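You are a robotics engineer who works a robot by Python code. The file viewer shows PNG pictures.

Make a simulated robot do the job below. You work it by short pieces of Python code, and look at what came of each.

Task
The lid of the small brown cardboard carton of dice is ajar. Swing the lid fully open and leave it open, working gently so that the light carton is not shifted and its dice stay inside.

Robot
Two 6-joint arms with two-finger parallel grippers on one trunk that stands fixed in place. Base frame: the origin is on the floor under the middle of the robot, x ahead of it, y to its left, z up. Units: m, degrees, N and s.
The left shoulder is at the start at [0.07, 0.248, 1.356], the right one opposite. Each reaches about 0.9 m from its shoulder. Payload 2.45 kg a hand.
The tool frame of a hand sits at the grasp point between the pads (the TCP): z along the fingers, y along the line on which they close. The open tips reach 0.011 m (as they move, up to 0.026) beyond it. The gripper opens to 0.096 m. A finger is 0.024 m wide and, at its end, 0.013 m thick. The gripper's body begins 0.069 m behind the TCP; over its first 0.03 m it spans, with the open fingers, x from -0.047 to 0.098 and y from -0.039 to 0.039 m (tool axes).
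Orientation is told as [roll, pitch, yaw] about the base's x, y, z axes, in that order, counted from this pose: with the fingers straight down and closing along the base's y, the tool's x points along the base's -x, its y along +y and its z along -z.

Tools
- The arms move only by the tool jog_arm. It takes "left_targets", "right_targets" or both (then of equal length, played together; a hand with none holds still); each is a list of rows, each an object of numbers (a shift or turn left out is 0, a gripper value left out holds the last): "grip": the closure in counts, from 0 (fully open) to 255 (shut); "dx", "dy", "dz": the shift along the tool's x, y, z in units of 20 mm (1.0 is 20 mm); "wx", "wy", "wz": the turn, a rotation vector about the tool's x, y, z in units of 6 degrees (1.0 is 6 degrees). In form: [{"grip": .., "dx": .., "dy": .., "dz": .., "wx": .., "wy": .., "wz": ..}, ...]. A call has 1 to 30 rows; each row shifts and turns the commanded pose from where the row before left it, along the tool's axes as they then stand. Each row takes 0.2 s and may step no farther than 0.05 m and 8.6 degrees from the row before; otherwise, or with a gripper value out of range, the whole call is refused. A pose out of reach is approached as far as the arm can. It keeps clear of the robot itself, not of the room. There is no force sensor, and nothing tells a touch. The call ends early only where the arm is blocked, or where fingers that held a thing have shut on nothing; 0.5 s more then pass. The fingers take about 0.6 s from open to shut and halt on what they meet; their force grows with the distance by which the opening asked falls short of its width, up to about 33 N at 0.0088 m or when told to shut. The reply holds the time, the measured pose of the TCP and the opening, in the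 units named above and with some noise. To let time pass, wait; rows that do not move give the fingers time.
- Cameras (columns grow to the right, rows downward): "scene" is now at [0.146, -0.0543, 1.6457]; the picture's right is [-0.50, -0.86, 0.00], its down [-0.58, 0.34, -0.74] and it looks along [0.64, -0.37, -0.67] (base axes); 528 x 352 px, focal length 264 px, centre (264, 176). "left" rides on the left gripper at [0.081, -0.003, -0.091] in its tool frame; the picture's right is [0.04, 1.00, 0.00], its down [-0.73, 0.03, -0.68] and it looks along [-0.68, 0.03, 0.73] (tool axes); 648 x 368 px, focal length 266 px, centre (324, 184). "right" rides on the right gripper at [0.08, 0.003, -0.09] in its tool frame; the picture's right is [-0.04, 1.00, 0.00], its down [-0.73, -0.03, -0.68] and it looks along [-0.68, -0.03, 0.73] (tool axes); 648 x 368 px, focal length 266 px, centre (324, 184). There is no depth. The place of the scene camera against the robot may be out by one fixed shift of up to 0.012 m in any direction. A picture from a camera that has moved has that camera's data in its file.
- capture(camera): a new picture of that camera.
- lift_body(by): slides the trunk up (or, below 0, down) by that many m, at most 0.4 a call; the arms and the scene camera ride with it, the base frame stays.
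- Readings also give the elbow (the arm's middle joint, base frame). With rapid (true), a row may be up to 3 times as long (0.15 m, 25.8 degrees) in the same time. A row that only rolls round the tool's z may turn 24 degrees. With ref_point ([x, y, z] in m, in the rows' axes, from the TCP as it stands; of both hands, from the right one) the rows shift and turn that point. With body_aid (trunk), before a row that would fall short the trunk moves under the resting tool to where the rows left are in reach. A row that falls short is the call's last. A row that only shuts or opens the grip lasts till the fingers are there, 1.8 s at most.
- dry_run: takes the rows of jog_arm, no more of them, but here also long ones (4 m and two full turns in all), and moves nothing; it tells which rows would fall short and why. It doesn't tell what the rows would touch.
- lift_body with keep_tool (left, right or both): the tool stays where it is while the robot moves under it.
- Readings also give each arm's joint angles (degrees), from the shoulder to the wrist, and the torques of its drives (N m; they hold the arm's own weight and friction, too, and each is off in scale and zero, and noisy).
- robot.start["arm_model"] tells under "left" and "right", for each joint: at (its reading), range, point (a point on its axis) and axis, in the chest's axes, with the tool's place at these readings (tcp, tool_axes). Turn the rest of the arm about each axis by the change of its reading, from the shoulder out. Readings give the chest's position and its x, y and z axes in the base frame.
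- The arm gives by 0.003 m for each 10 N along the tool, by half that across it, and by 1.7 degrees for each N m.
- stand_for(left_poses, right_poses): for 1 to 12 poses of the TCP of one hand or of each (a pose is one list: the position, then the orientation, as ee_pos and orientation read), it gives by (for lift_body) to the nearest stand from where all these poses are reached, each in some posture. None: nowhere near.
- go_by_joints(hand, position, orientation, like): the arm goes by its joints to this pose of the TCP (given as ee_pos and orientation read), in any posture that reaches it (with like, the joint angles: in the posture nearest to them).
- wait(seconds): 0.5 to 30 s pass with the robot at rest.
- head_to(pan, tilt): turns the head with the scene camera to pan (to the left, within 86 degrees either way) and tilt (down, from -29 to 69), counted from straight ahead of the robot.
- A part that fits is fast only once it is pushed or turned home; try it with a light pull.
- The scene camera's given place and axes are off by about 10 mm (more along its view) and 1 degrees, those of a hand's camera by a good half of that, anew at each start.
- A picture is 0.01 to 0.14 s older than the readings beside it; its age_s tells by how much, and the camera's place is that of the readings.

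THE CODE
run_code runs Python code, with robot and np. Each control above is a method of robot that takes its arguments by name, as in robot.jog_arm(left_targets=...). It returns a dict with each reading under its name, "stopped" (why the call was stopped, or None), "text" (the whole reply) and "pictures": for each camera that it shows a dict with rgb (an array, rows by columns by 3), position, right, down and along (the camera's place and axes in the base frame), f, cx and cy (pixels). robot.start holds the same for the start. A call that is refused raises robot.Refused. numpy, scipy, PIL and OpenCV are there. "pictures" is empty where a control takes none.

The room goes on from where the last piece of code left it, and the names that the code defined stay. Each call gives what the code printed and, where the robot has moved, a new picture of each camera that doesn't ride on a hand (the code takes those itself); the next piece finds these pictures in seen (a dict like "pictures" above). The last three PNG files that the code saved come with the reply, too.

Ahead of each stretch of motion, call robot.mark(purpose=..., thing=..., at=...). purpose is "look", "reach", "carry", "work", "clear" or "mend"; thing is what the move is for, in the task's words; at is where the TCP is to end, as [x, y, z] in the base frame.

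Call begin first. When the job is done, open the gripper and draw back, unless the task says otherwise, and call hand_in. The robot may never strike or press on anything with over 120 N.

Request:
begin()

```text
The code runs in /workdir/runs/start0.
time: 0.0
left_ee_pos: [0.6802, 0.2472, 1.086]
left_orientation: [0.2, 0.2, 0.1]
left_grip_width: 0.0962
left_joint angles: [114.4, 0.0, 0.0, 67.1, 0.0, -47.2, 0.0]
left_joint torques: [25.72, -0.53, -0.2, -5.09, -0.04, 0.04, -0.07]
left_elbow: [0.4257, 0.2464, 1.481]
right_ee_pos: [0.3642, -0.3977, 1.0868]
right_orientation: [0.0, 0.0, 0.0]
right_grip_width: 0.096
right_joint angles: [147.3, 54.1, 0.0, 134.1, 87.8, 42.9, -123.9]
right_joint torques: [10.75, -10.39, -0.33, -0.41, -0.04, -0.14, 0.0]
right_elbow: [0.2144, -0.5531, 1.5245]
trunk travel left (down, up): [-0.84, 0.0]
chest position: [0.0051, -0.0018, 1.3557]
chest axes: [[1.0, -0.0002, -0.0039], [0.0002, 1.0, 0.0012], [0.0039, -0.0012, 1.0]]
head pan, tilt: [-30.3, 42.1]
at 0 s; pictures: scene
```

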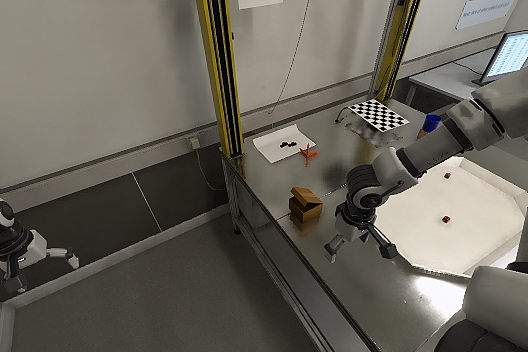

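```python
from PIL import Image
import json
print({k:v for k,v in robot.start.items() if k not in('pictures','text')})
def show(p,name,box=None,s=2):
    im=Image.fromarray(np.asarray(p['rgb']).astype('uint8'))
    if box: im=im.crop(box)
    im=im.resize((im.width*s,im.height*s),Image.LANCZOS); im.save(name)
sc=robot.capture(camera='scene'); print(sc['text'])
S0=sc['pictures']['scene']
R0=robot.capture(camera='right')['pictures']['right']
for p in (S0,R0): print({k:v for k,v in p.items() if k!='rgb'})
show(S0,'a.png',(260,160,360,240),10)
show(R0,'b.png')
show(S0,'c.png',s=3)
```

```text
{'stopped': None, 'time': 0.0, 'left_ee_pos': [0.6802, 0.2472, 1.086], 'left_orientation': [0.2, 0.2, 0.1], 'left_grip_width': 0.0962, 'left_joint angles': [114.4, 0.0, 0.0, 67.1, 0.0, -47.2, 0.0], 'left_joint torques': [25.72, -0.53, -0.2, -5.09, -0.04, 0.04, -0.07], 'left_elbow': [0.4257, 0.2464, 1.481], 'right_ee_pos': [0.3642, -0.3977, 1.0868], 'right_orientation': [0.0, 0.0, 0.0], 'right_grip_width': 0.096, 'right_joint angles': [147.3, 54.1, 0.0, 134.1, 87.8, 42.9, -123.9], 'right_joint torques': [10.75, -10.39, -0.33, -0.41, -0.04, -0.14, 0.0], 'right_elbow': [0.2144, -0.5531, 1.5245], 'trunk travel left (down, up)': [-0.84, 0.0], 'chest position': [0.0051, -0.0018, 1.3557], 'chest axes': [[1.0, -0.0002, -0.0039], [0.0002, 1.0, 0.0012], [0.0039, -0.0012, 1.0]], 'head pan, tilt': [-30.3, 42.1], 'arm_model': {'left': {'at': [114.42, 0.03, 0.0, 67.06, -0.01, -47.2, -0.02], 'range': [[-66.0, 170.0], [-23.0, 147.0], [0.0, 0.0], [2.0, 144.0], [-164.0, 164.0], [-115.0, 115.0], [-172.0, 172.0]], 'point': [[0.0647, 0.1775, 0.0003], [0.0647, 0.2498, 0.0002], [0.1672, 0.2499, 0.0472], [0.4192, 0.2502, 0.1288], [0.5136, 0.2502, 0.0845], [0.6698, 0.25, -0.0583], [0.6702, 0.25, -0.1133]], 'axis':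 [[0.0, -1.0, 0.0012], [-0.417, 0.0011, 0.9089], [0.0, 0.0, 0.0], [-0.0005, 1.0, -0.0014], [-0.7383, 0.0006, 0.6745], [0.0003, -1.0, 0.0013], [-0.0068, 0.0013, 1.0]], 'slides': [False, False, False, False, False, False, False], 'tcp': [0.6712, 0.2498, -0.2649], 'tool_axes': [[-1.0, -0.0001, -0.0068], [-0.0001, 1.0, -0.0013], [0.0068, -0.0013, -1.0]]}, 'right': {'at': [147.25, 54.12, 0.0, 134.13, 87.8, 42.87, -123.95], 'range': [[-66.0, 170.0], [-23.0, 147.0], [0.0, 0.0], [2.0, 144.0], [-164.0, 164.0], [-115.0, 115.0], [-172.0, 172.0]], 'point': [[0.0647, -0.1743, 0.0007], [0.0647, -0.2466, 0.0008], [0.1002, -0.3379, 0.0566], [0.2092, -0.5509, 0.1702], [0.2729, -0.5128, 0.0969], [0.3545, -0.3936, -0.0577], [0.355, -0.3937, -0.1127]], 'axis': [[0.0, -1.0, 0.0012], [0.8432, -0.0006, -0.5376], [0.0, 0.0, 0.0], [0.4356, 0.587, 0.6825], [0.3859, 0.5632, -0.7307], [-0.8294, 0.5586, -0.0074], [0.0079, -0.0015, -1.0]], 'slides': [False, False, False, False, False, False, False], 'tcp': [0.3561, -0.3939, -0.2643], 'tool_axes': [[-1.0, 0.0003, -0.0079], [0.0003, 1.0, -0.0015], [0.0079, -0.0015, -1.0]]}}}
taken
{'position': array([ 0.146 , -0.0543,  1.6457]), 'right': array([-0.5044, -0.8635,  0.001 ]), 'down': array([-0.5819,  0.3391, -0.7391]), 'along': array([ 0.6379, -0.3734, -0.6735]), 'f': 263.7, 'cx': 264.0, 'cy': 176.0, 'age_s': 0.112}
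{'position': array([ 0.2833, -0.3941,  1.1778]), 'right': array([4.080e-02, 9.992e-01, 9.000e-04]), 'down': array([ 0.7332, -0.0305,  0.6793]), 'along': array([ 0.6788, -0.0271, -0.7339]), 'f': 266.0, 'cx': 324.0, 'cy': 184.0, 'age_s': 0.136}
at 0 s; pictures: a.png, b.png, c.png
```

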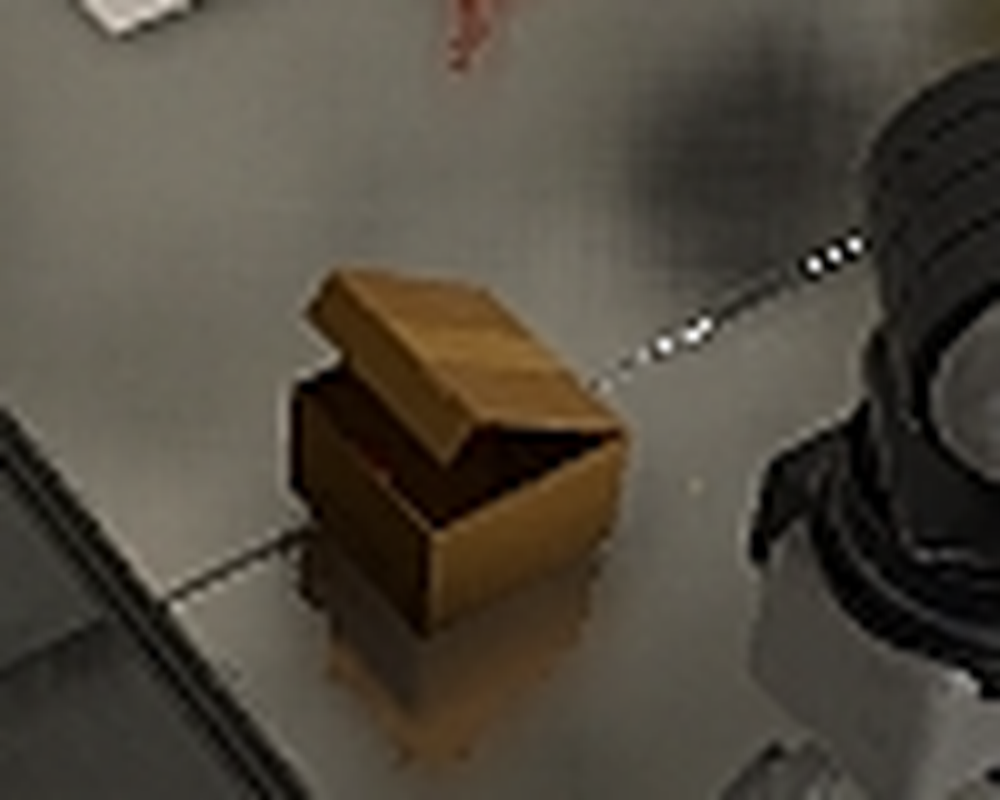

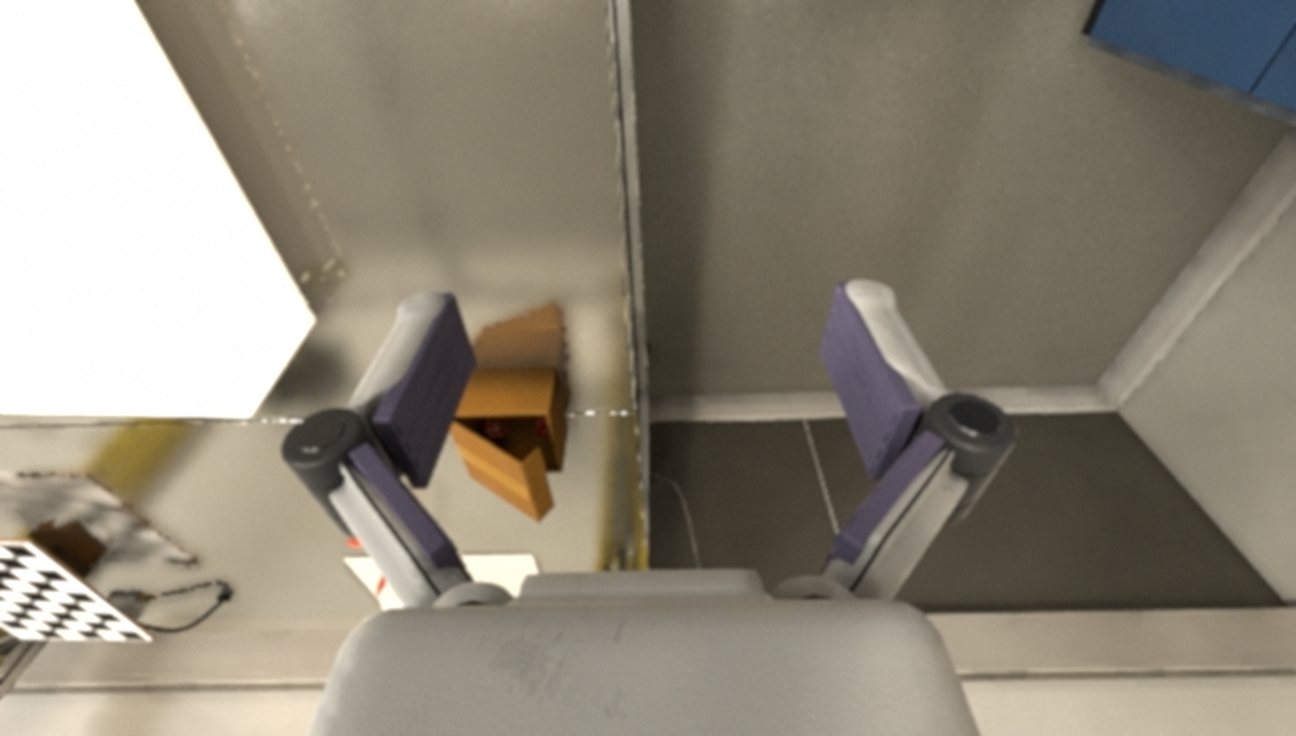

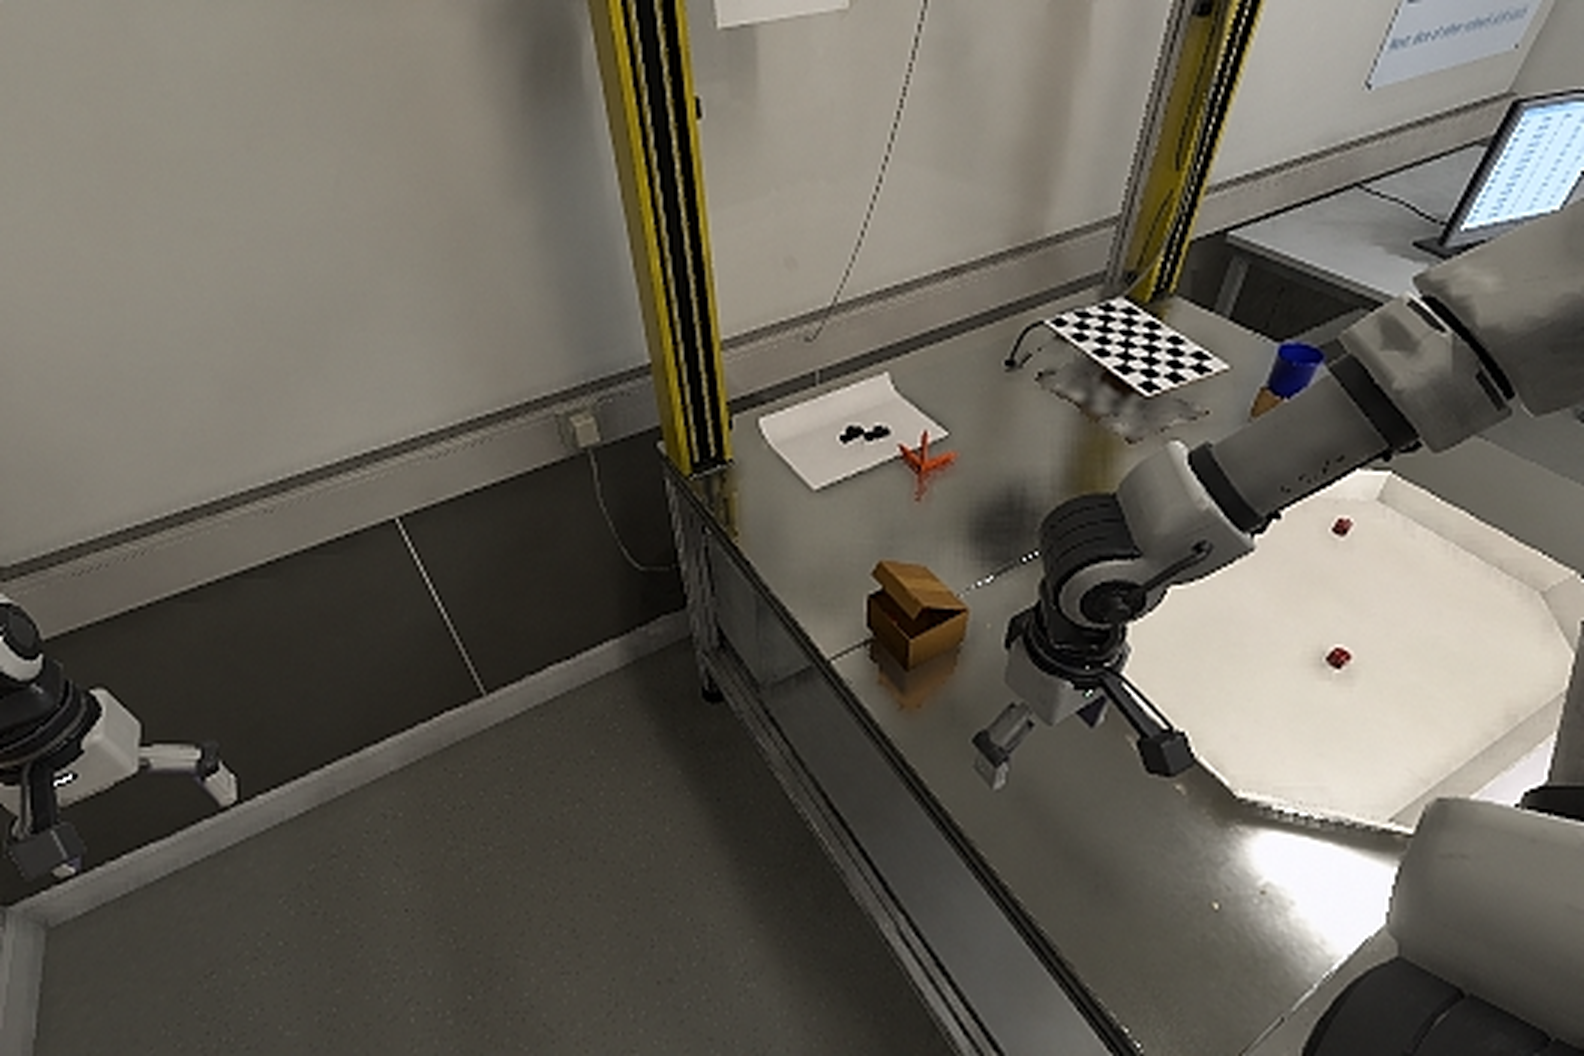

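```python
def avg(cam,n=8):
    ps=[robot.capture(camera=cam)['pictures'][cam] for _ in range(n)]
    p=dict(ps[-1]); p['rgb']=np.mean([np.asarray(q['rgb'],float) for q in ps],0)
    for k in ('position','right','down','along'): p[k]=np.mean([q[k] for q in ps],0)
    return p
def show(p,name,box=None,s=2,gam=1.0):
    a=np.asarray(p['rgb'],float); a=255*(a/255)**gam
    im=Image.fromarray(a.clip(0,255).astype('uint8'))
    if box: im=im.crop(box)
    im=im.resize((im.width*s,im.height*s),Image.BICUBIC); im.save(name); return im
S0=avg('scene'); R0=avg('right'); L0=avg('left')
show(S0,'a.png',(280,178,330,238),18,0.7)
show(R0,'b.png',(215,170,300,270),11,0.7)
show(L0,'c.png')
```

```text
at 0 s; pictures: a.png, b.png, c.png
```

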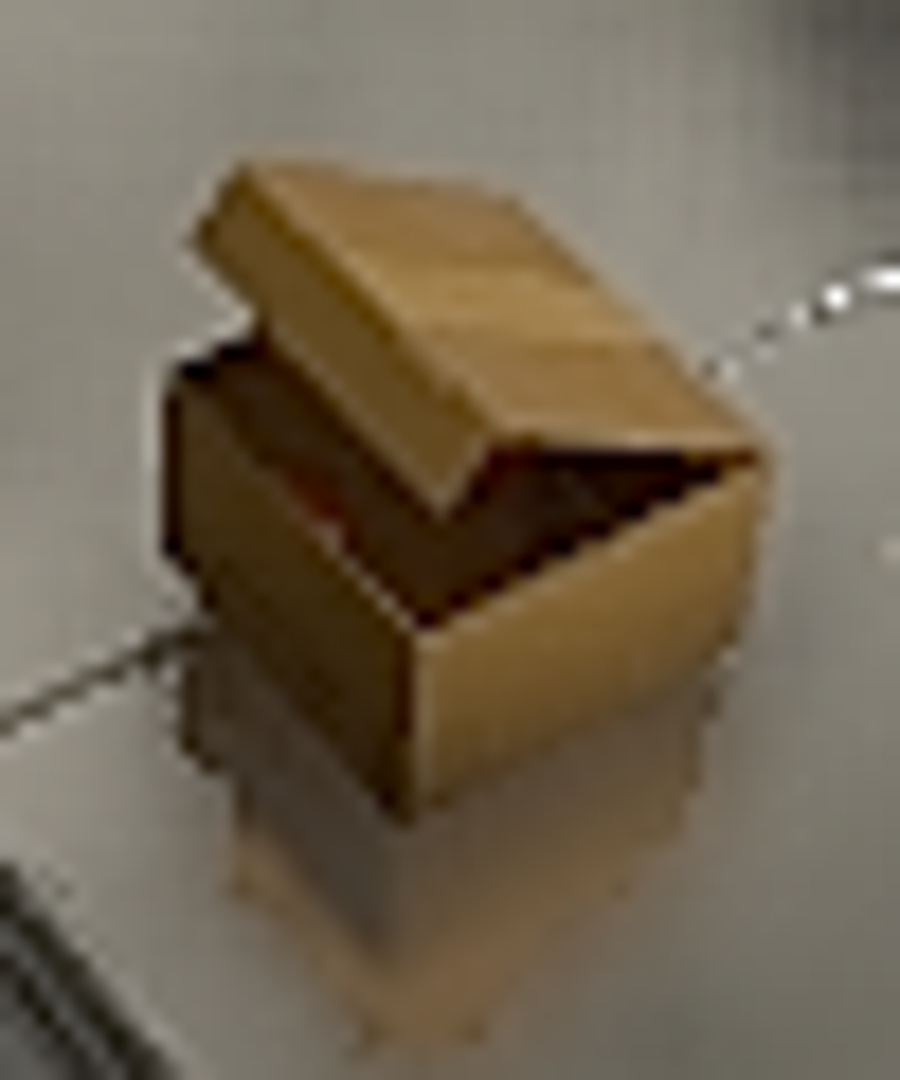

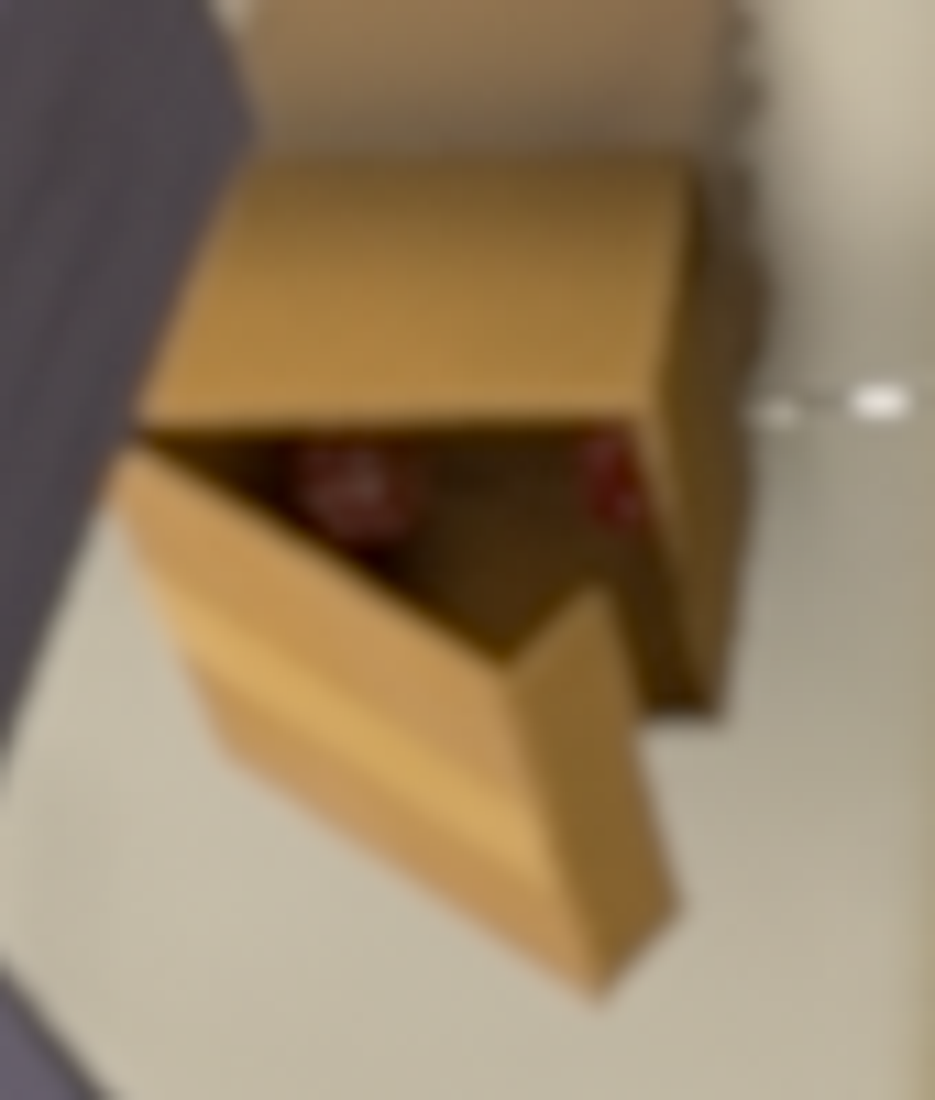

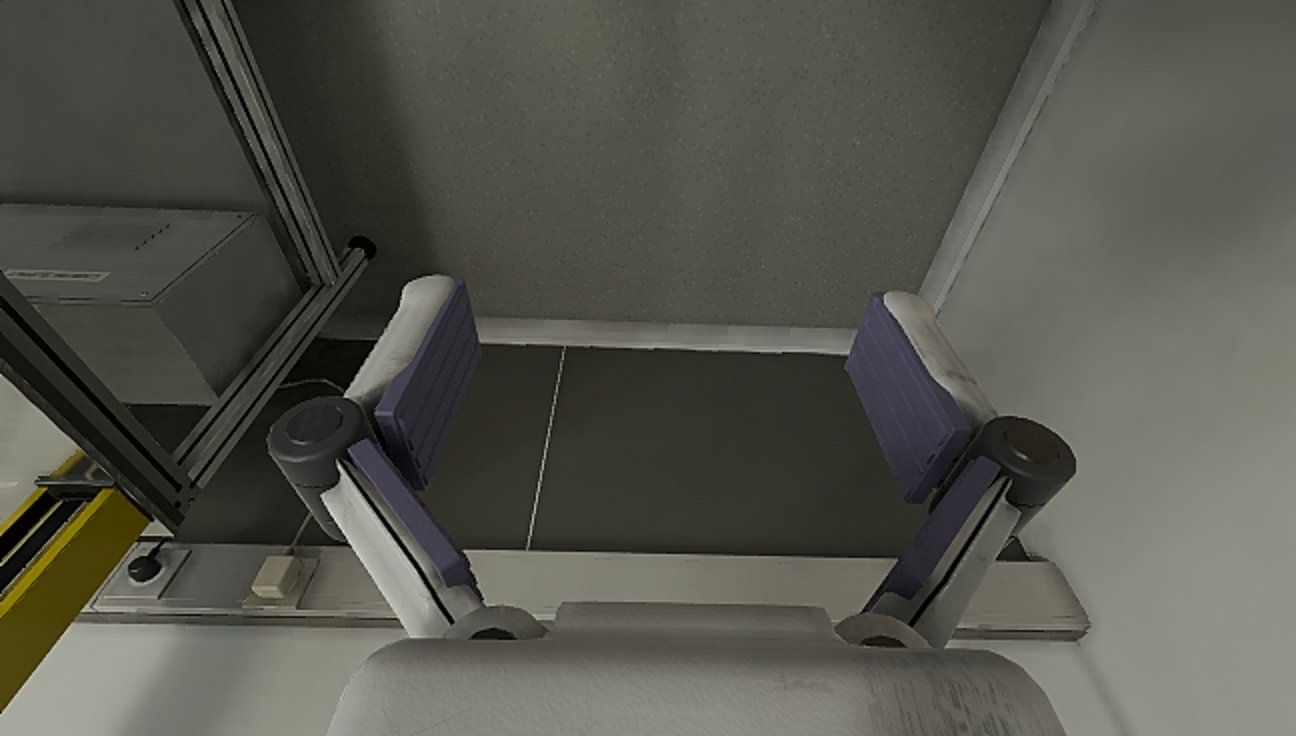

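```python
def ray(p,u,v):
    d=p['along']+p['right']*(u-p['cx'])/p['f']+p['down']*(v-p['cy'])/p['f']; return d/np.linalg.norm(d)
def proj(p,X):
    d=np.asarray(X)-p['position']; z=d@p['along']
    return np.stack([p['cx']+p['f']*(d@p['right'])/z,p['cy']+p['f']*(d@p['down'])/z],-1)
def tri(obs):
    A=np.zeros((3,3));b=np.zeros(3)
    for p,uv in obs:
        d=ray(p,*uv);M=np.eye(3)-np.outer(d,d);A+=M;b+=M@p['position']
    X=np.linalg.solve(A,b)
    return X,[np.round(proj(p,X)-uv,1) for p,uv in obs]
s_={'nFt':(418,635),'nFb':(412,825),'nHt':(768,452),'nHb':(735,650),'fFt':(170,375),'fFb':(170,555),'fHt':(512,195),'nL':(497,440),'fL':(243,160),'nT':(442,518),'fT':(192,238)}
r_={'nFt':(648,410),'nFb':(695,155),'nHt':(122,430),'fFt':(722,720),'fHt':(228,758),'nL':(503,672),'fL':(600,1008),'nT':(602,585),'fT':(685,908)}
so={k:np.array([280+v[0]/18,178+v[1]/18]) for k,v in s_.items()}
ro={k:np.array([215+v[0]/11,170+v[1]/11]) for k,v in r_.items()}
for k in ro:
    X,e=tri([(S0,so[k]),(R0,ro[k])]); print(k,X.round(4),e)
```

```text
nFt [ 0.6156 -0.4959  0.8786] [array([-0.6,  1.4]), array([-2.4,  2.5])]
nFb [ 0.6018 -0.4907  0.8353] [array([-0.3,  1.2]), array([-1.6,  2.1])]
nHt [ 0.6123 -0.5796  0.8857] [array([-1.6,  2.3]), array([-5.6,  4. ])]
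fFt [ 0.7126 -0.501   0.8647] [array([-0.6,  1.2]), array([-2.1,  2. ])]
fHt [ 0.7144 -0.593   0.8704] [array([-1.3,  1.6]), array([-3.9,  2.7])]
nL [ 0.6209 -0.5126  0.9237] [array([-0.9,  1.5]), array([-3.3,  2.8])]
fL [ 0.7158 -0.5164  0.9206] [array([-1. ,  1.4]), array([-2.9,  2.4])]
nT [ 0.6184 -0.4993  0.9103] [array([-0.8,  1.5]), array([-2.9,  2.7])]
fT [ 0.7153 -0.5044  0.9025] [array([-0.9,  1.5]), array([-2.8,  2.5])]
at 0 s; pictures: none, as the robot has not moved
```

```python
from scipy.optimize import least_squares
from scipy.spatial.transform import Rotation as Rot
def model(q,th=None):
    hx,hy,hz,yaw,W,D,H,t,L,F=q[:10]
    if th is not None: t=th
    ex=np.array([np.cos(yaw),np.sin(yaw),0]);ey=np.array([-np.sin(yaw),np.cos(yaw),0]);ez=np.array([0,0,1.])
    h=np.array([hx,hy,hz]); er=ey*np.cos(t)+ez*np.sin(t); et=-ey*np.sin(t)+ez*np.cos(t)
    P={}
    for n,s in(('n',-1),('f',1)):
        o=h+s*ex*W/2
        P[n+'Ht']=o;P[n+'Hb']=o-ez*H;P[n+'Ft']=o+ey*D;P[n+'Fb']=o+ey*D-ez*H;P[n+'L']=o+er*L;P[n+'T']=o+er*L-et*F
    return P
def pert(p,c):
    R=Rot.from_rotvec(c[3:]).as_matrix(); o=dict(p); o['position']=p['position']+c[:3]
    for k in('right','down','along'): o[k]=R@p[k]
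    return o
def res(x):
    P=model(x); a=pert(S0,x[10:16]); b=pert(R0,x[16:22])
    r=[(proj(a,P[k])-so[k])/0.5 for k in so]+[(proj(b,P[k])-ro[k])/0.6 for k in ro]
    return np.concatenate(r+[x[10:13]/0.009,x[13:16]/0.012,x[16:19]/0.004,x[19:22]/0.007])
x0=np.r_[0.66,-0.585,0.875,0,0.095,0.085,0.045,0.6,0.085,0.02,np.zeros(12)]
f=least_squares(res,x0); print(f.x.round(4),f.cost); print(np.sqrt(np.diag(np.linalg.inv(f.jac.T@f.jac))).round(4)); print(f.fun.round(1))
show(R0,'a.png',(130,125,270,305),6,0.8)
show(R0,'b.png',(380,125,520,305),6,0.8)
show(S0,'c.png',(280,140,440,290),7,0.8)
```

```text
[ 7.113e-01 -6.038e-01  8.230e-01 -6.300e-03  9.580e-02  9.740e-02
  6.780e-02  6.226e-01  1.004e-01  2.320e-02  6.400e-03  3.200e-03
 -6.000e-04  2.770e-02 -1.210e-02 -2.900e-03 -1.300e-03 -6.000e-04
  1.000e-04  4.000e-03  6.700e-03  2.600e-03] 20.526099197301555
[0.0124 0.0084 0.0122 0.0094 0.0025 0.0027 0.0024 0.0101 0.0029 0.0012
 0.0073 0.0078 0.0083 0.0072 0.0073 0.0084 0.0039 0.0039 0.0039 0.0061
 0.0064 0.0065]
[ 0.4  0.1 -1.3 -0.   0.   1.1 -0.2  0.2  0.7 -1.3 -0.5 -0.3 -0.   1.3
  0.5 -1.1  0.1  0.1  0.2 -0.5 -0.1  0.3 -0.1  0.3 -0.1  0.  -2.5 -0.7
  0.2  2.4  2.  -1.6  0.   1.   0.3 -1.7 -0.   0.2  0.3 -0.1  0.7  0.4
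 -0.1  2.3 -1.  -0.2 -0.3 -0.2  0.   0.6  1.   0.4]
at 0 s; pictures: a.png, b.png, c.png
```

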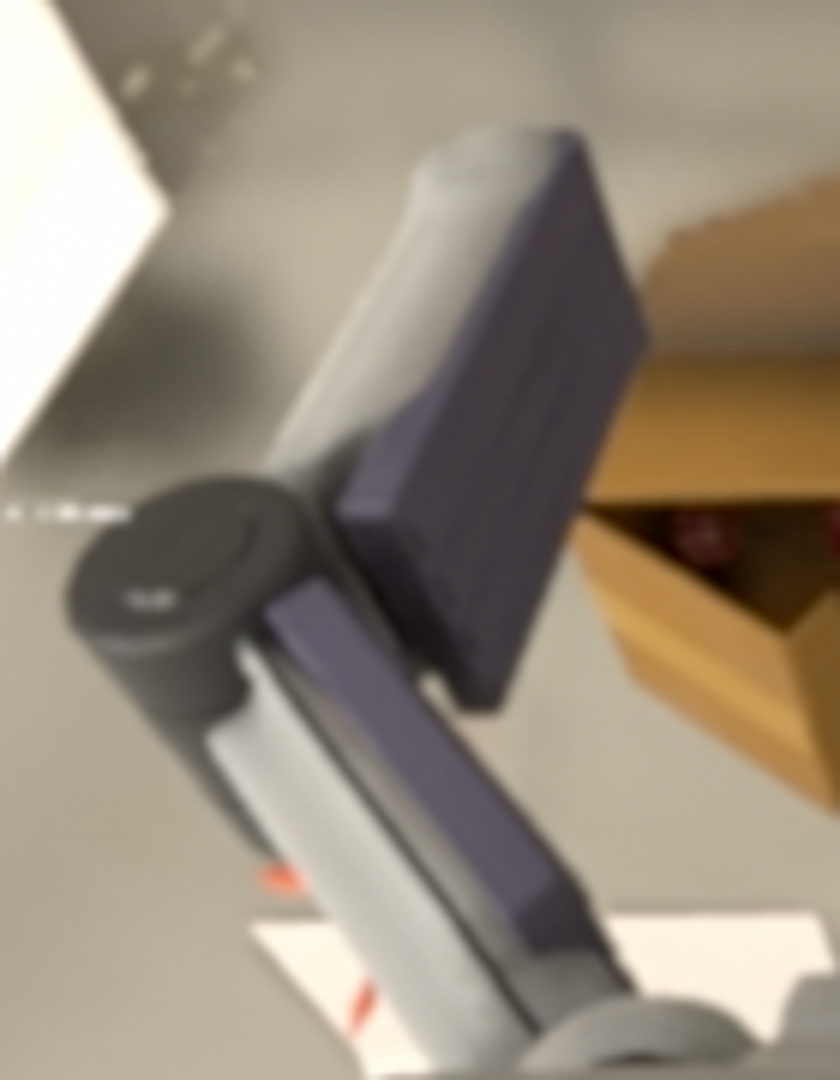

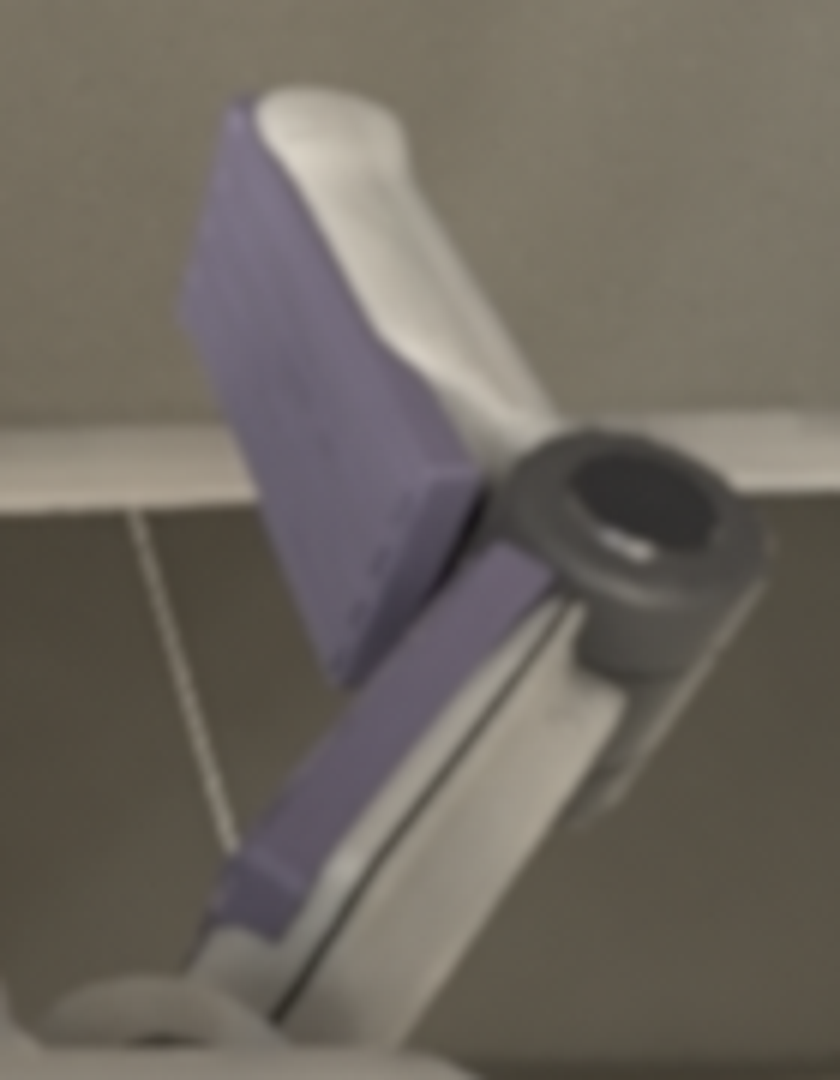

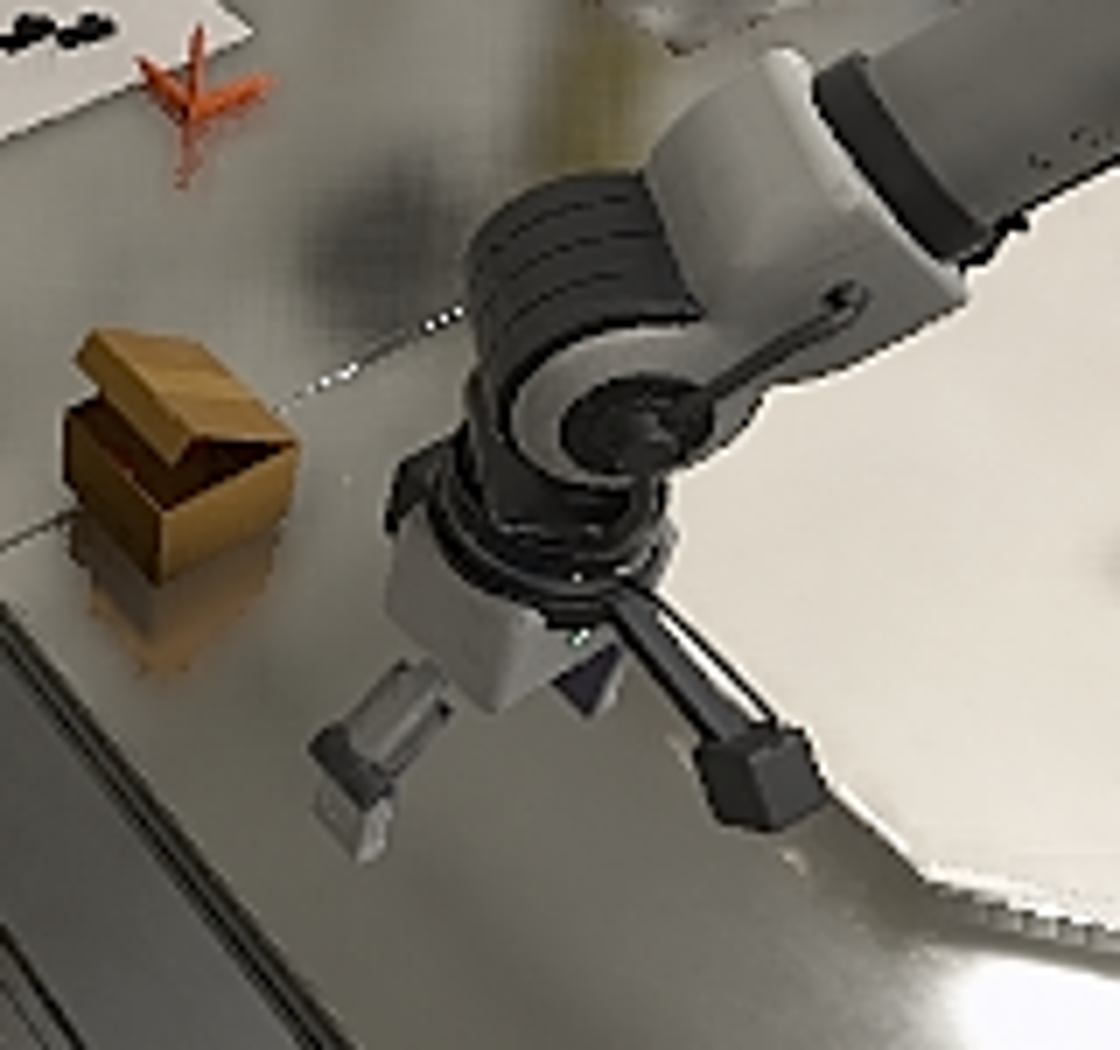

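```python
Rb=np.diag([-1.,1,-1])
def Rof(o): return Rot.from_euler('xyz',o,degrees=True).as_matrix()@Rb
def oof(R): return Rot.from_matrix(R@Rb.T).as_euler('xyz',degrees=True)
p0=np.array(robot.start['right_ee_pos']);T0=Rof(robot.start['right_orientation'])
pl=np.array(robot.start['left_ee_pos']);Tl=Rof(robot.start['left_orientation'])
camT={'position':T0.T@(R0['position']-p0),'f':266.,'cx':324.,'cy':184.}
for k in('right','down','along'): camT[k]=T0.T@R0[k]
print(camT)
pad_obs={(1,-1,0):(226.3,146.7),(-1,-1,0):(238.7,181.3),(1,-1,1):(194.7,210.8),(-1,-1,1):(213,244),(1,1,0):(418.7,140.8),(-1,1,0):(409.7,176.7),(1,1,1):(451.3,203.7),(-1,1,1):(435.8,239.7)}
print(proj(S0,p0+T0@[0.011,-0.048,0.011]),proj(S0,p0+T0@[0.011,0.058,0.011]))
print(proj(S0,pl+Tl@[0.011,-0.048,0.011]),proj(S0,pl+Tl@[0.011,-0.058,0.011]))
def handcam(p,c):
    # p: nominal picture; c: offset in the tool frame
    A=np.stack([p[k] for k in('right','down','along')],1);B=np.stack([camT[k] for k in('right','down','along')],1)
    T=A@np.linalg.inv(B)
    return pert(p,np.r_[T@c[:3],T@c[3:6]])
def camprior(c,al,s):
    a=c[:3]@al; return np.r_[(c[:3]-a*al)/(0.007*s),a/(0.018*s),c[3:6]/(0.012*s)]
def res(x):
    P=model(x); a=pert(S0,x[10:16]); b=handcam(R0,x[16:22]); ct=pert(camT,x[16:22])
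    r=[(proj(a,P[k])-so[k])/0.5 for k in so]+[(proj(b,P[k])-ro[k])/0.6 for k in ro]
    r+=[(proj(ct,[k[0]*0.0113,k[1]*0.048,0.011-k[2]*x[22]])-v)/1.5 for k,v in pad_obs.items()]
    r+=[(proj(a,p0+T0@[0.011,-0.048,0.011])-(364.3,242.6))/1,(proj(a,p0+T0@[0.011,0.058,0.011])-(332.1,263.1))/1]
    return np.concatenate(r+[camprior(x[10:16],S0['along'],1),camprior(x[16:22],camT['along'],.6)])
f=least_squares(res,np.r_[x0,0.04]); print(f.x.round(4),f.cost); print(np.sqrt(np.diag(np.linalg.inv(f.jac.T@f.jac))).round(4)); print(f.fun.round(1))
X=f.x
show(S0,'a.png',(0,190,100,300),8,0.8)
```

```text
{'position': array([ 0.0809,  0.0036, -0.091 ]), 'f': 266.0, 'cx': 324.0, 'cy': 184.0, 'right': array([-4.080e-02,  9.992e-01, -9.000e-04]), 'down': array([-0.7332, -0.0305, -0.6793]), 'along': array([-0.6788, -0.0271,  0.7339])}
[356.74903064 242.87376646] [323.87607264 262.35029611]
[ 59.57111809 262.01237218] [ 64.42516379 260.0768899 ]
[ 0.6988 -0.5989  0.8393 -0.0039  0.0935  0.0952  0.0663  0.6213  0.0983
  0.0226  0.009  -0.0035 -0.0033  0.0257 -0.0094 -0.0025  0.0042 -0.
 -0.0086 -0.0015  0.0076 -0.004   0.0425] 23.788810132194197
[0.0109 0.0063 0.0097 0.0084 0.0025 0.0026 0.0023 0.0097 0.0028 0.0011
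 0.0068 0.0062 0.0103 0.0063 0.0062 0.0076 0.0007 0.0008 0.001  0.0045
 0.0057 0.0049 0.0007]
[ 0.4  0.2 -1.4  0.   0.1  1.1 -0.2  0.2  0.7 -1.3 -0.6 -0.3 -0.   1.3
  0.5 -1.   0.1  0.1  0.2 -0.4 -0.1  0.4 -0.2  0.3 -0.1  0.1 -2.5 -0.7
  0.2  2.5  1.9 -1.7 -0.   1.   0.4 -1.7 -0.   0.3  0.4 -0.  -0.5  0.1
 -1.  -0.4  0.4 -0.2  0.7  0.8  0.6 -0.1  1.  -0.7 -0.8  0.1 -0.3  0.2
  0.6 -0.2 -0.3 -0.2  0.4 -0.   0.4  0.5  2.1 -0.8 -0.2 -0.5 -0.1 -0.4
 -0.9 -0.2  1.1 -0.6]
at 0 s; pictures: a.png
```

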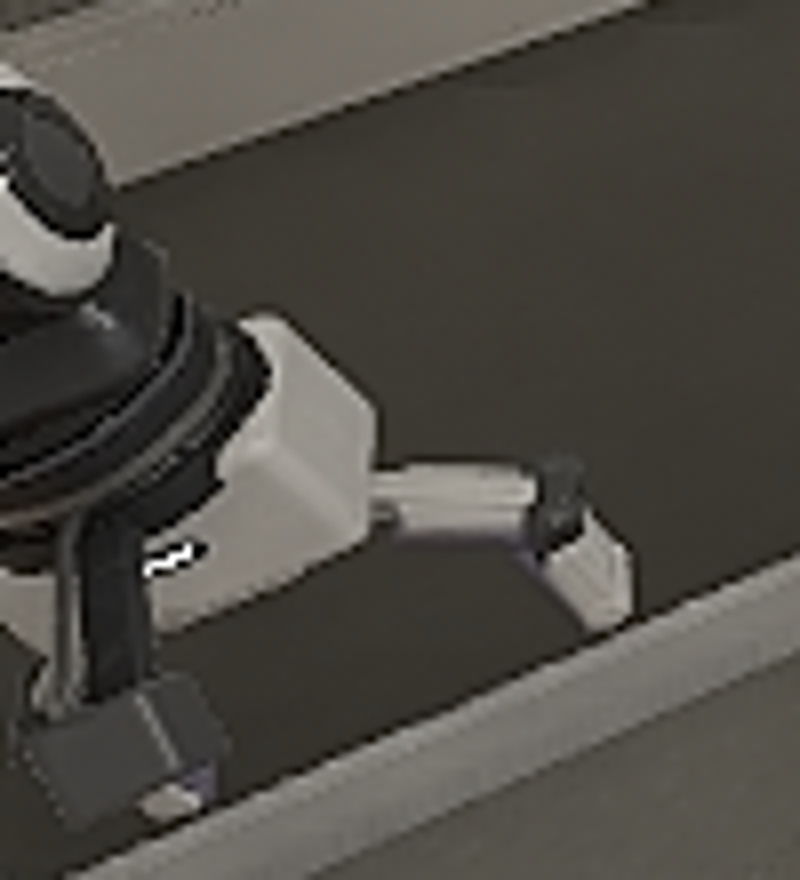

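```python
res0=res
def res(x):
    a=pert(S0,x[10:16])
    return np.r_[res0(x),(proj(a,pl+Tl@[0.011,-0.048,0.011])-(74,269.3))/1.5]
f=least_squares(res,X); X=f.x; print(X.round(4),f.cost,f.fun[-18:].round(1))
AM=robot.start['arm_model']['right']
def fk(q,chest):
    R=np.eye(3);t=np.zeros(3);pts=[]
    for i in range(7):
        ax=np.array(AM['axis'][i]);pt=np.array(AM['point'][i]); pts.append(R@pt+t+chest)
        if np.linalg.norm(ax)<.5: continue
        Ri=Rot.from_rotvec(ax/np.linalg.norm(ax)*np.radians(q[i]-AM['at'][i])).as_matrix()
        t=t+R@(pt-Ri@pt);R=R@Ri
    return R@np.array(AM['tcp'])+t+chest,R@np.array(AM['tool_axes']).T,pts
idx=[0,1,3,4,5,6];rg=np.array(AM['range'])[idx]
def ik(p,R,q0,chest):
    def r(v):
        q=np.zeros(7);q[idx]=v;a,B,_=fk(q,chest)
        return np.r_[(a-p)*1000,Rot.from_matrix(B@R.T).as_rotvec()*200]
    s=least_squares(r,np.clip(np.array(q0)[idx],rg[:,0]+.1,rg[:,1]-.1),bounds=(rg[:,0],rg[:,1]));q=np.zeros(7);q[idx]=s.x
    return q,np.linalg.norm(s.fun)
def axes(yaw,t):
    t=np.radians(t);ex=np.array([np.cos(yaw),np.sin(yaw),0]);ey=np.array([-np.sin(yaw),np.cos(yaw),0]);ez=np.array([0,0,1.])
    return ex,ey*np.cos(t)+ez*np.sin(t),-ey*np.sin(t)+ez*np.cos(t)
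def handR(psi,beta,yaw=0):
    ex,er,et=axes(yaw,psi);b=np.radians(beta)
    z=-er*np.cos(b)+ex*np.sin(b);y=-et
    return np.stack([np.cross(y,z),y,z],1)
ch0=np.array(robot.start['chest position'])
for beta in (35,45):
  for dz in (0,-0.15,-0.25):
    print('beta',beta,'dz',dz);q=robot.start['right_joint angles']
    for th,psi in((36,45),(60,60),(90,82),(120,100),(150,105),(180,100)):
        ex,er,et=axes(X[3],th);p=X[:3]+er*X[8]-ex*0.01
        q,e=ik(p,handR(psi,beta),q,ch0+[0,0,dz]);print(th,psi,p.round(3),q.round(0),round(e,1),fk(q,ch0+[0,0,dz])[2][3].round(2))
a=pert(S0,X[10:16]);b=handcam(R0,X[16:22]);zt=X[2]-X[6]
def onz(p,uv,z): d=ray(p,*uv);return p['position']+d*(z-p['position'][2])/d[2]
for z in (zt,zt+.05): print([onz(b,uv,z).round(3) for uv in((158,160),(127,208))],onz(a,(412,265),z).round(3),onz(a,(307,157),z).round(3))
```

```text
[ 7.097e-01 -6.047e-01  8.311e-01 -7.000e-03  9.620e-02  9.760e-02
  6.810e-02  6.217e-01  1.006e-01  2.320e-02  2.900e-03  8.000e-04
  1.050e-02  3.220e-02 -1.410e-02 -4.900e-03  4.400e-03  2.000e-04
 -8.400e-03 -9.000e-04  5.900e-03 -2.700e-03  4.250e-02] 25.45761884008917 [ 0.2 -0.3  0.9 -0.2  1.  -0.3  2.7 -1.2 -0.4 -0.4 -0.  -0.4 -0.8 -0.1
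  0.8 -0.4 -0.4 -0.7]
beta 35 dz 0
36 45 [ 0.7   -0.523  0.89 ] [ 82.  16.   0.  56.  46.  32. -81.] 0.0 [ 0.42 -0.35  1.27]
60 60 [ 0.7   -0.554  0.918] [ 89.  23.   0.  59.  31.  16. -66.] 0.0 [ 0.41 -0.4   1.32]
90 82 [ 0.7   -0.605  0.932] [ 86.  32.   0.  43.  57. -17. -85.] 0.0 [ 0.38 -0.45  1.3 ]
120 100 [ 0.699 -0.655  0.918] [ 67.  36.   0.  10.  57. -43. -64.] 27.5 [ 0.34 -0.47  1.21]
150 105 [ 0.699 -0.692  0.881] [ 63.  38.   0.  10.  66. -40. -68.] 64.5 [ 0.32 -0.48  1.2 ]
180 100 [ 0.699 -0.705  0.831] [ 59.  36.   0.  10.  69. -33. -73.] 83.5 [ 0.32 -0.47  1.18]
beta 35 dz -0.15
36 45 [ 0.7   -0.523  0.89 ] [106.  20.   0.  79.  45.  36. -87.] 0.0 [ 0.42 -0.37  1.28]
60 60 [ 0.7   -0.554  0.918] [112.  28.   0.  78.  48.  19. -92.] 0.0 [ 0.39 -0.42  1.31]
90 82 [ 0.7   -0.605  0.932] [112.  38.   0.  63.  12. -13. -52.] 0.0 [ 0.36 -0.48  1.29]
120 100 [ 0.699 -0.655  0.918] [ 92.  41.   0.  27.  38. -49. -59.] 0.0 [ 0.36 -0.49  1.19]
150 105 [ 0.699 -0.692  0.881] [ 78.  42.   0.  10.  49. -55. -57.] 25.5 [ 0.34 -0.5   1.12]
180 100 [ 0.699 -0.705  0.831] [ 73.  41.   0.  10.  52. -47. -62.] 35.0 [ 0.33 -0.49  1.09]
beta 35 dz -0.25
36 45 [ 0.7   -0.523  0.89 ] [ 120.   21.    0.   87.   52.   36. -100.] 0.0 [ 0.39 -0.39  1.25]
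60 60 [ 0.7   -0.554  0.918] [ 126.   30.    0.   82.   70.   21. -119.] 0.0 [ 0.35 -0.43  1.27]
90 82 [ 0.7   -0.605  0.932] [ 128.   39.    0.   75.  128.   12. -172.] 24.7 [ 0.32 -0.48  1.26]
120 100 [ 0.699 -0.655  0.918] [ 129.   45.    0.   75.  134.    9. -172.] 77.6 [ 0.3  -0.51  1.25]
150 105 [ 0.699 -0.692  0.881] [ 124.   46.    0.   72.  136.    5. -172.] 101.3 [ 0.3  -0.52  1.23]
180 100 [ 0.699 -0.705  0.831] [ 115.   45.    0.   67.  135.    0. -172.] 97.0 [ 0.33 -0.51  1.19]
beta 45 dz 0
36 45 [ 0.7   -0.523  0.89 ] [ 81.  18.   0.  59.  23.  38. -61.] 0.0 [ 0.42 -0.36  1.27]
60 60 [ 0.7   -0.554  0.918] [ 87.  25.   0.  62.   1.  27. -39.] 0.0 [ 0.41 -0.41  1.31]
90 82 [ 0.7   -0.605  0.932] [ 86.  34.   0.  49. -76.  20.  47.] 0.0 [ 0.38 -0.46  1.3 ]
120 100 [ 0.699 -0.655  0.918] [  64.   37.    0.   10. -106.   41.  104.] 18.0 [ 0.33 -0.47  1.2 ]
150 105 [ 0.699 -0.692  0.881] [ 61.  38.   0.  10. -98.  39. 101.] 56.1 [ 0.31 -0.48  1.18]
180 100 [ 0.699 -0.705  0.831] [ 57.  36.   0.  10. -93.  32.  93.] 77.5 [ 0.31 -0.47  1.17]
beta 45 dz -0.15
36 45 [ 0.7   -0.523  0.89 ] [105.  23.   0.  83.  22.  41. -70.] 0.0 [ 0.41 -0.39  1.27]
60 60 [ 0.7   -0.554  0.918] [112.  31.   0.  82.  12.  25. -60.] 0.0 [ 0.38 -0.44  1.3 ]
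90 82 [ 0.7   -0.605  0.932] [113.  40.   0.  69. -93.  10.  50.] 0.0 [ 0.35 -0.49  1.29]
120 100 [ 0.699 -0.655  0.918] [  98.   43.    0.   42. -126.   38.  100.] 0.0 [ 0.34 -0.51  1.22]
150 105 [ 0.699 -0.692  0.881] [  75.   43.    0.   10. -118.   52.  115.] 12.5 [ 0.33 -0.5   1.11]
180 100 [ 0.699 -0.705  0.831] [  70.   41.    0.   10. -113.   45.  108.] 24.4 [ 0.32 -0.5   1.08]
beta 45 dz -0.25
36 45 [ 0.7   -0.523  0.89 ] [120.  25.   0.  91.  28.  39. -82.] 0.0 [ 0.38 -0.41  1.25]
60 60 [ 0.7   -0.554  0.918] [127.  34.   0.  88.  30.  22. -84.] 0.0 [ 0.34 -0.46  1.27]
90 82 [ 0.7   -0.605  0.932] [127.  43.   0.  73.   8.  -8. -56.] 0.0 [ 0.31 -0.5   1.25]
120 100 [ 0.699 -0.655  0.918] [115.  46.   0.  50.  34. -36. -67.] 0.0 [ 0.32 -0.52  1.19]
150 105 [ 0.699 -0.692  0.881] [ 93.  45.   0.  21.  47. -55. -62.] 0.0 [ 0.34 -0.52  1.09]
180 100 [ 0.699 -0.705  0.831] [ 81.  44.   0.  10.  54. -53. -64.] 4.1 [ 0.33 -0.51  1.03]
[array([ 0.588, -0.736,  0.763]), array([ 0.724, -0.873,  0.763])] [ 0.308 -0.73   0.763] [ 1.007 -0.794  0.763]
[array([ 0.552, -0.695,  0.813]), array([ 0.671, -0.816,  0.813])] [ 0.299 -0.692  0.813] [ 0.959 -0.753  0.813]
at 0 s; pictures: none, as the robot has not moved
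```

```python
Wd=0.045; Ct=np.array([0,Wd/2,0.013])
def pose(th,psi,beta,M,dr=0,dt=0,dx=0.0):
    ex,er,et=axes(M[3],th);R=handR(psi,beta,M[3])
    C=M[:3]+er*(M[8]+dr)-et*(M[9]+dt)+ex*dx
    return C-R@Ct,R
psi_of=lambda th: np.interp(th,[36,60,90,120,150,180],[42,60,85,105,115,115])
for beta in (58,65):
  for dz in (-0.16,-0.22):
    print('beta',beta,'dz',dz);q=robot.start['right_joint angles'];ch=ch0+[0,0,dz]
    pa,Ra=pose(36,42,beta,X,dr=0.05,dt=0.008,dx=-0.05)
    rv=Rot.from_matrix(Ra@T0.T).as_rotvec()
    for s in np.linspace(0,1,11)[1:]:
        q,e=ik((p0+[0,0,dz])*(1-s)+pa*s,Rot.from_rotvec(rv*s).as_matrix()@T0,q,ch)
        if round(s*10)%2==0: print(' s',round(s,1),q.round(0),round(e,1))
    for th in (36,50,60,70,80,90,100,110,120,135,150,165,180):
        p,R=pose(th,psi_of(th),beta,X)
        q,e=ik(p,R,q,ch);print(th,p.round(3),q.round(0),round(e,1))
```

```text
beta 58 dz -0.16
 s 0.2 [ 141.   44.    0.  131.   67.   36. -107.] 0.0
 s 0.4 [135.  37.   0. 128.  43.  38. -87.] 0.0
 s 0.6 [128.  32.   0. 122.  25.  46. -73.] 0.0
 s 0.8 [120.  28.   0. 115.  13.  55. -66.] 0.0
 s 1.0 [111.  25.   0. 103.   5.  64. -63.] 0.0
36 [ 0.699 -0.519  0.893] [105.  26.   0.  87.   3.  53. -60.] 0.0
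50 [ 0.699 -0.536  0.912] [110.  31.   0.  87.  -5.  44. -51.] 0.0
60 [ 0.699 -0.55   0.924] [112.  35.   0.  86. -12.  38. -43.] 0.0
70 [ 0.699 -0.567  0.932] [114.  39.   0.  83. -23.  31. -30.] 0.0
80 [ 0.699 -0.585  0.938] [115.  42.   0.  79. -39.  25. -10.] 0.0
90 [ 0.699 -0.603  0.941] [114.  44.   0.  74. -62.  23.  18.] 0.0
100 [ 0.699 -0.622  0.94 ] [112.  46.   0.  67. -82.  26.  43.] 0.0
110 [ 0.698 -0.64   0.937] [108.  47.   0.  60. -95.  31.  63.] 0.0
120 [ 0.698 -0.658  0.931] [ 101.   47.    0.   50. -101.   39.   79.] 0.0
135 [ 0.698 -0.683  0.917] [  90.   46.    0.   33. -102.   49.   94.] 0.0
150 [ 0.698 -0.703  0.898] [ 73.  45.   0.  10. -97.  55. 110.] 10.2
165 [ 0.698 -0.719  0.876] [ 70.  45.   0.  10. -94.  53. 108.] 23.6
180 [ 0.698 -0.728  0.851] [ 68.  45.   0.  10. -91.  50. 105.] 35.1
beta 58 dz -0.22
 s 0.2 [ 143.   44.    0.  131.   70.   37. -110.] 0.0
 s 0.4 [139.  38.   0. 129.  48.  38. -93.] 0.0
 s 0.6 [134.  33.   0. 124.  30.  44. -80.] 0.0
 s 0.8 [128.  30.   0. 118.  17.  53. -73.] 0.0
 s 1.0 [121.  28.   0. 109.   7.  61. -69.] 0.0
36 [ 0.699 -0.519  0.893] [114.  29.   0.  93.   4.  50. -66.] 0.0
50 [ 0.699 -0.536  0.912] [119.  34.   0.  92.  -2.  41. -59.] 0.0
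60 [ 0.699 -0.55   0.924] [122.  37.   0.  90.  -7.  33. -52.] 0.0
70 [ 0.699 -0.567  0.932] [124.  41.   0.  87. -17.  25. -39.] 0.0
80 [ 0.699 -0.585  0.938] [125.  44.   0.  83. -35.  19. -18.] 0.0
90 [ 0.699 -0.603  0.941] [124.  47.   0.  77. -67.  16.  19.] 0.0
100 [ 0.699 -0.622  0.94 ] [122.  48.   0.  71. -93.  19.  50.] 0.0
110 [ 0.698 -0.64   0.937] [ 118.   49.    0.   64. -108.   26.   71.] 0.0
120 [ 0.698 -0.658  0.931] [ 113.   49.    0.   56. -113.   35.   84.] 0.0
135 [ 0.698 -0.683  0.917] [ 103.   49.    0.   42. -113.   45.   95.] 0.0
150 [ 0.698 -0.703  0.898] [  84.   47.    0.   17. -107.   57.  111.] 0.0
165 [ 0.698 -0.719  0.876] [  77.   47.    0.   10. -102.   56.  113.] 11.2
180 [ 0.698 -0.728  0.851] [ 74.  47.   0.  10. -99.  54. 111.] 21.1
beta 65 dz -0.16
 s 0.2 [ 141.   45.    0.  132.   64.   36. -106.] 0.0
 s 0.4 [135.  39.   0. 129.  37.  40. -85.] 0.0
 s 0.6 [127.  35.   0. 124.  17.  49. -71.] 0.0
 s 0.8 [119.  31.   0. 115.   4.  59. -64.] 0.0
 s 1.0 [109.  28.   0. 103.  -5.  68. -60.] 0.0
36 [ 0.699 -0.521  0.892] [103.  29.   0.  86.  -8.  57. -55.] 0.0
50 [ 0.698 -0.537  0.911] [107.  33.   0.  87. -15.  50. -45.] 0.0
60 [ 0.698 -0.551  0.923] [110.  37.   0.  86. -21.  45. -36.] 0.0
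70 [ 0.698 -0.567  0.931] [112.  40.   0.  83. -30.  39. -24.] 0.0
80 [ 0.698 -0.585  0.937] [112.  43.   0.  79. -42.  35.  -8.] 0.0
90 [ 0.698 -0.603  0.939] [112.  45.   0.  74. -57.  33.  12.] 0.0
100 [ 0.698 -0.622  0.939] [110.  46.   0.  69. -69.  34.  31.] 0.0
110 [ 0.698 -0.64   0.936] [106.  47.   0.  62. -80.  37.  48.] 0.0
120 [ 0.698 -0.658  0.929] [100.  47.   0.  53. -86.  42.  65.] 0.0
135 [ 0.697 -0.682  0.916] [ 90.  47.   0.  39. -89.  49.  80.] 0.0
150 [ 0.697 -0.703  0.897] [ 70.  45.   0.  10. -86.  54. 103.] 3.6
165 [ 0.697 -0.718  0.875] [ 68.  45.   0.  10. -83.  52. 101.] 17.6
180 [ 0.697 -0.728  0.85 ] [ 65.  44.   0.  10. -80.  50.  98.] 29.8
beta 65 dz -0.22
 s 0.2 [ 143.   46.    0.  132.   67.   37. -109.] 0.0
 s 0.4 [139.  40.   0. 130.  43.  40. -91.] 0.0
 s 0.6 [134.  37.   0. 126.  23.  47. -78.] 0.0
 s 0.8 [127.  34.   0. 119.   7.  56. -71.] 0.0
 s 1.0 [119.  32.   0. 109.  -4.  65. -66.] 0.0
36 [ 0.699 -0.521  0.892] [113.  32.   0.  93.  -7.  55. -61.] 0.0
50 [ 0.698 -0.537  0.911] [117.  36.   0.  92. -14.  46. -52.] 0.0
60 [ 0.698 -0.551  0.923] [120.  40.   0.  91. -19.  40. -43.] 0.0
70 [ 0.698 -0.567  0.931] [122.  43.   0.  88. -28.  33. -31.] 0.0
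80 [ 0.698 -0.585  0.937] [123.  46.   0.  84. -41.  28. -14.] 0.0
90 [ 0.698 -0.603  0.939] [122.  48.   0.  79. -59.  26.  10.] 0.0
100 [ 0.698 -0.622  0.939] [121.  49.   0.  73. -75.  26.  32.] 0.0
110 [ 0.698 -0.64   0.936] [117.  50.   0.  67. -88.  30.  51.] 0.0
120 [ 0.698 -0.658  0.929] [112.  50.   0.  59. -96.  36.  67.] 0.0
135 [ 0.697 -0.682  0.916] [104.  50.   0.  48. -99.  44.  81.] 0.0
150 [ 0.697 -0.703  0.897] [ 91.  48.   0.  32. -97.  52.  94.] 0.0
165 [ 0.697 -0.718  0.875] [ 74.  47.   0.  10. -91.  56. 106.] 3.6
180 [ 0.697 -0.728  0.85 ] [ 71.  46.   0.  10. -88.  54. 104.] 14.2
at 0 s; pictures: none, as the robot has not moved
```

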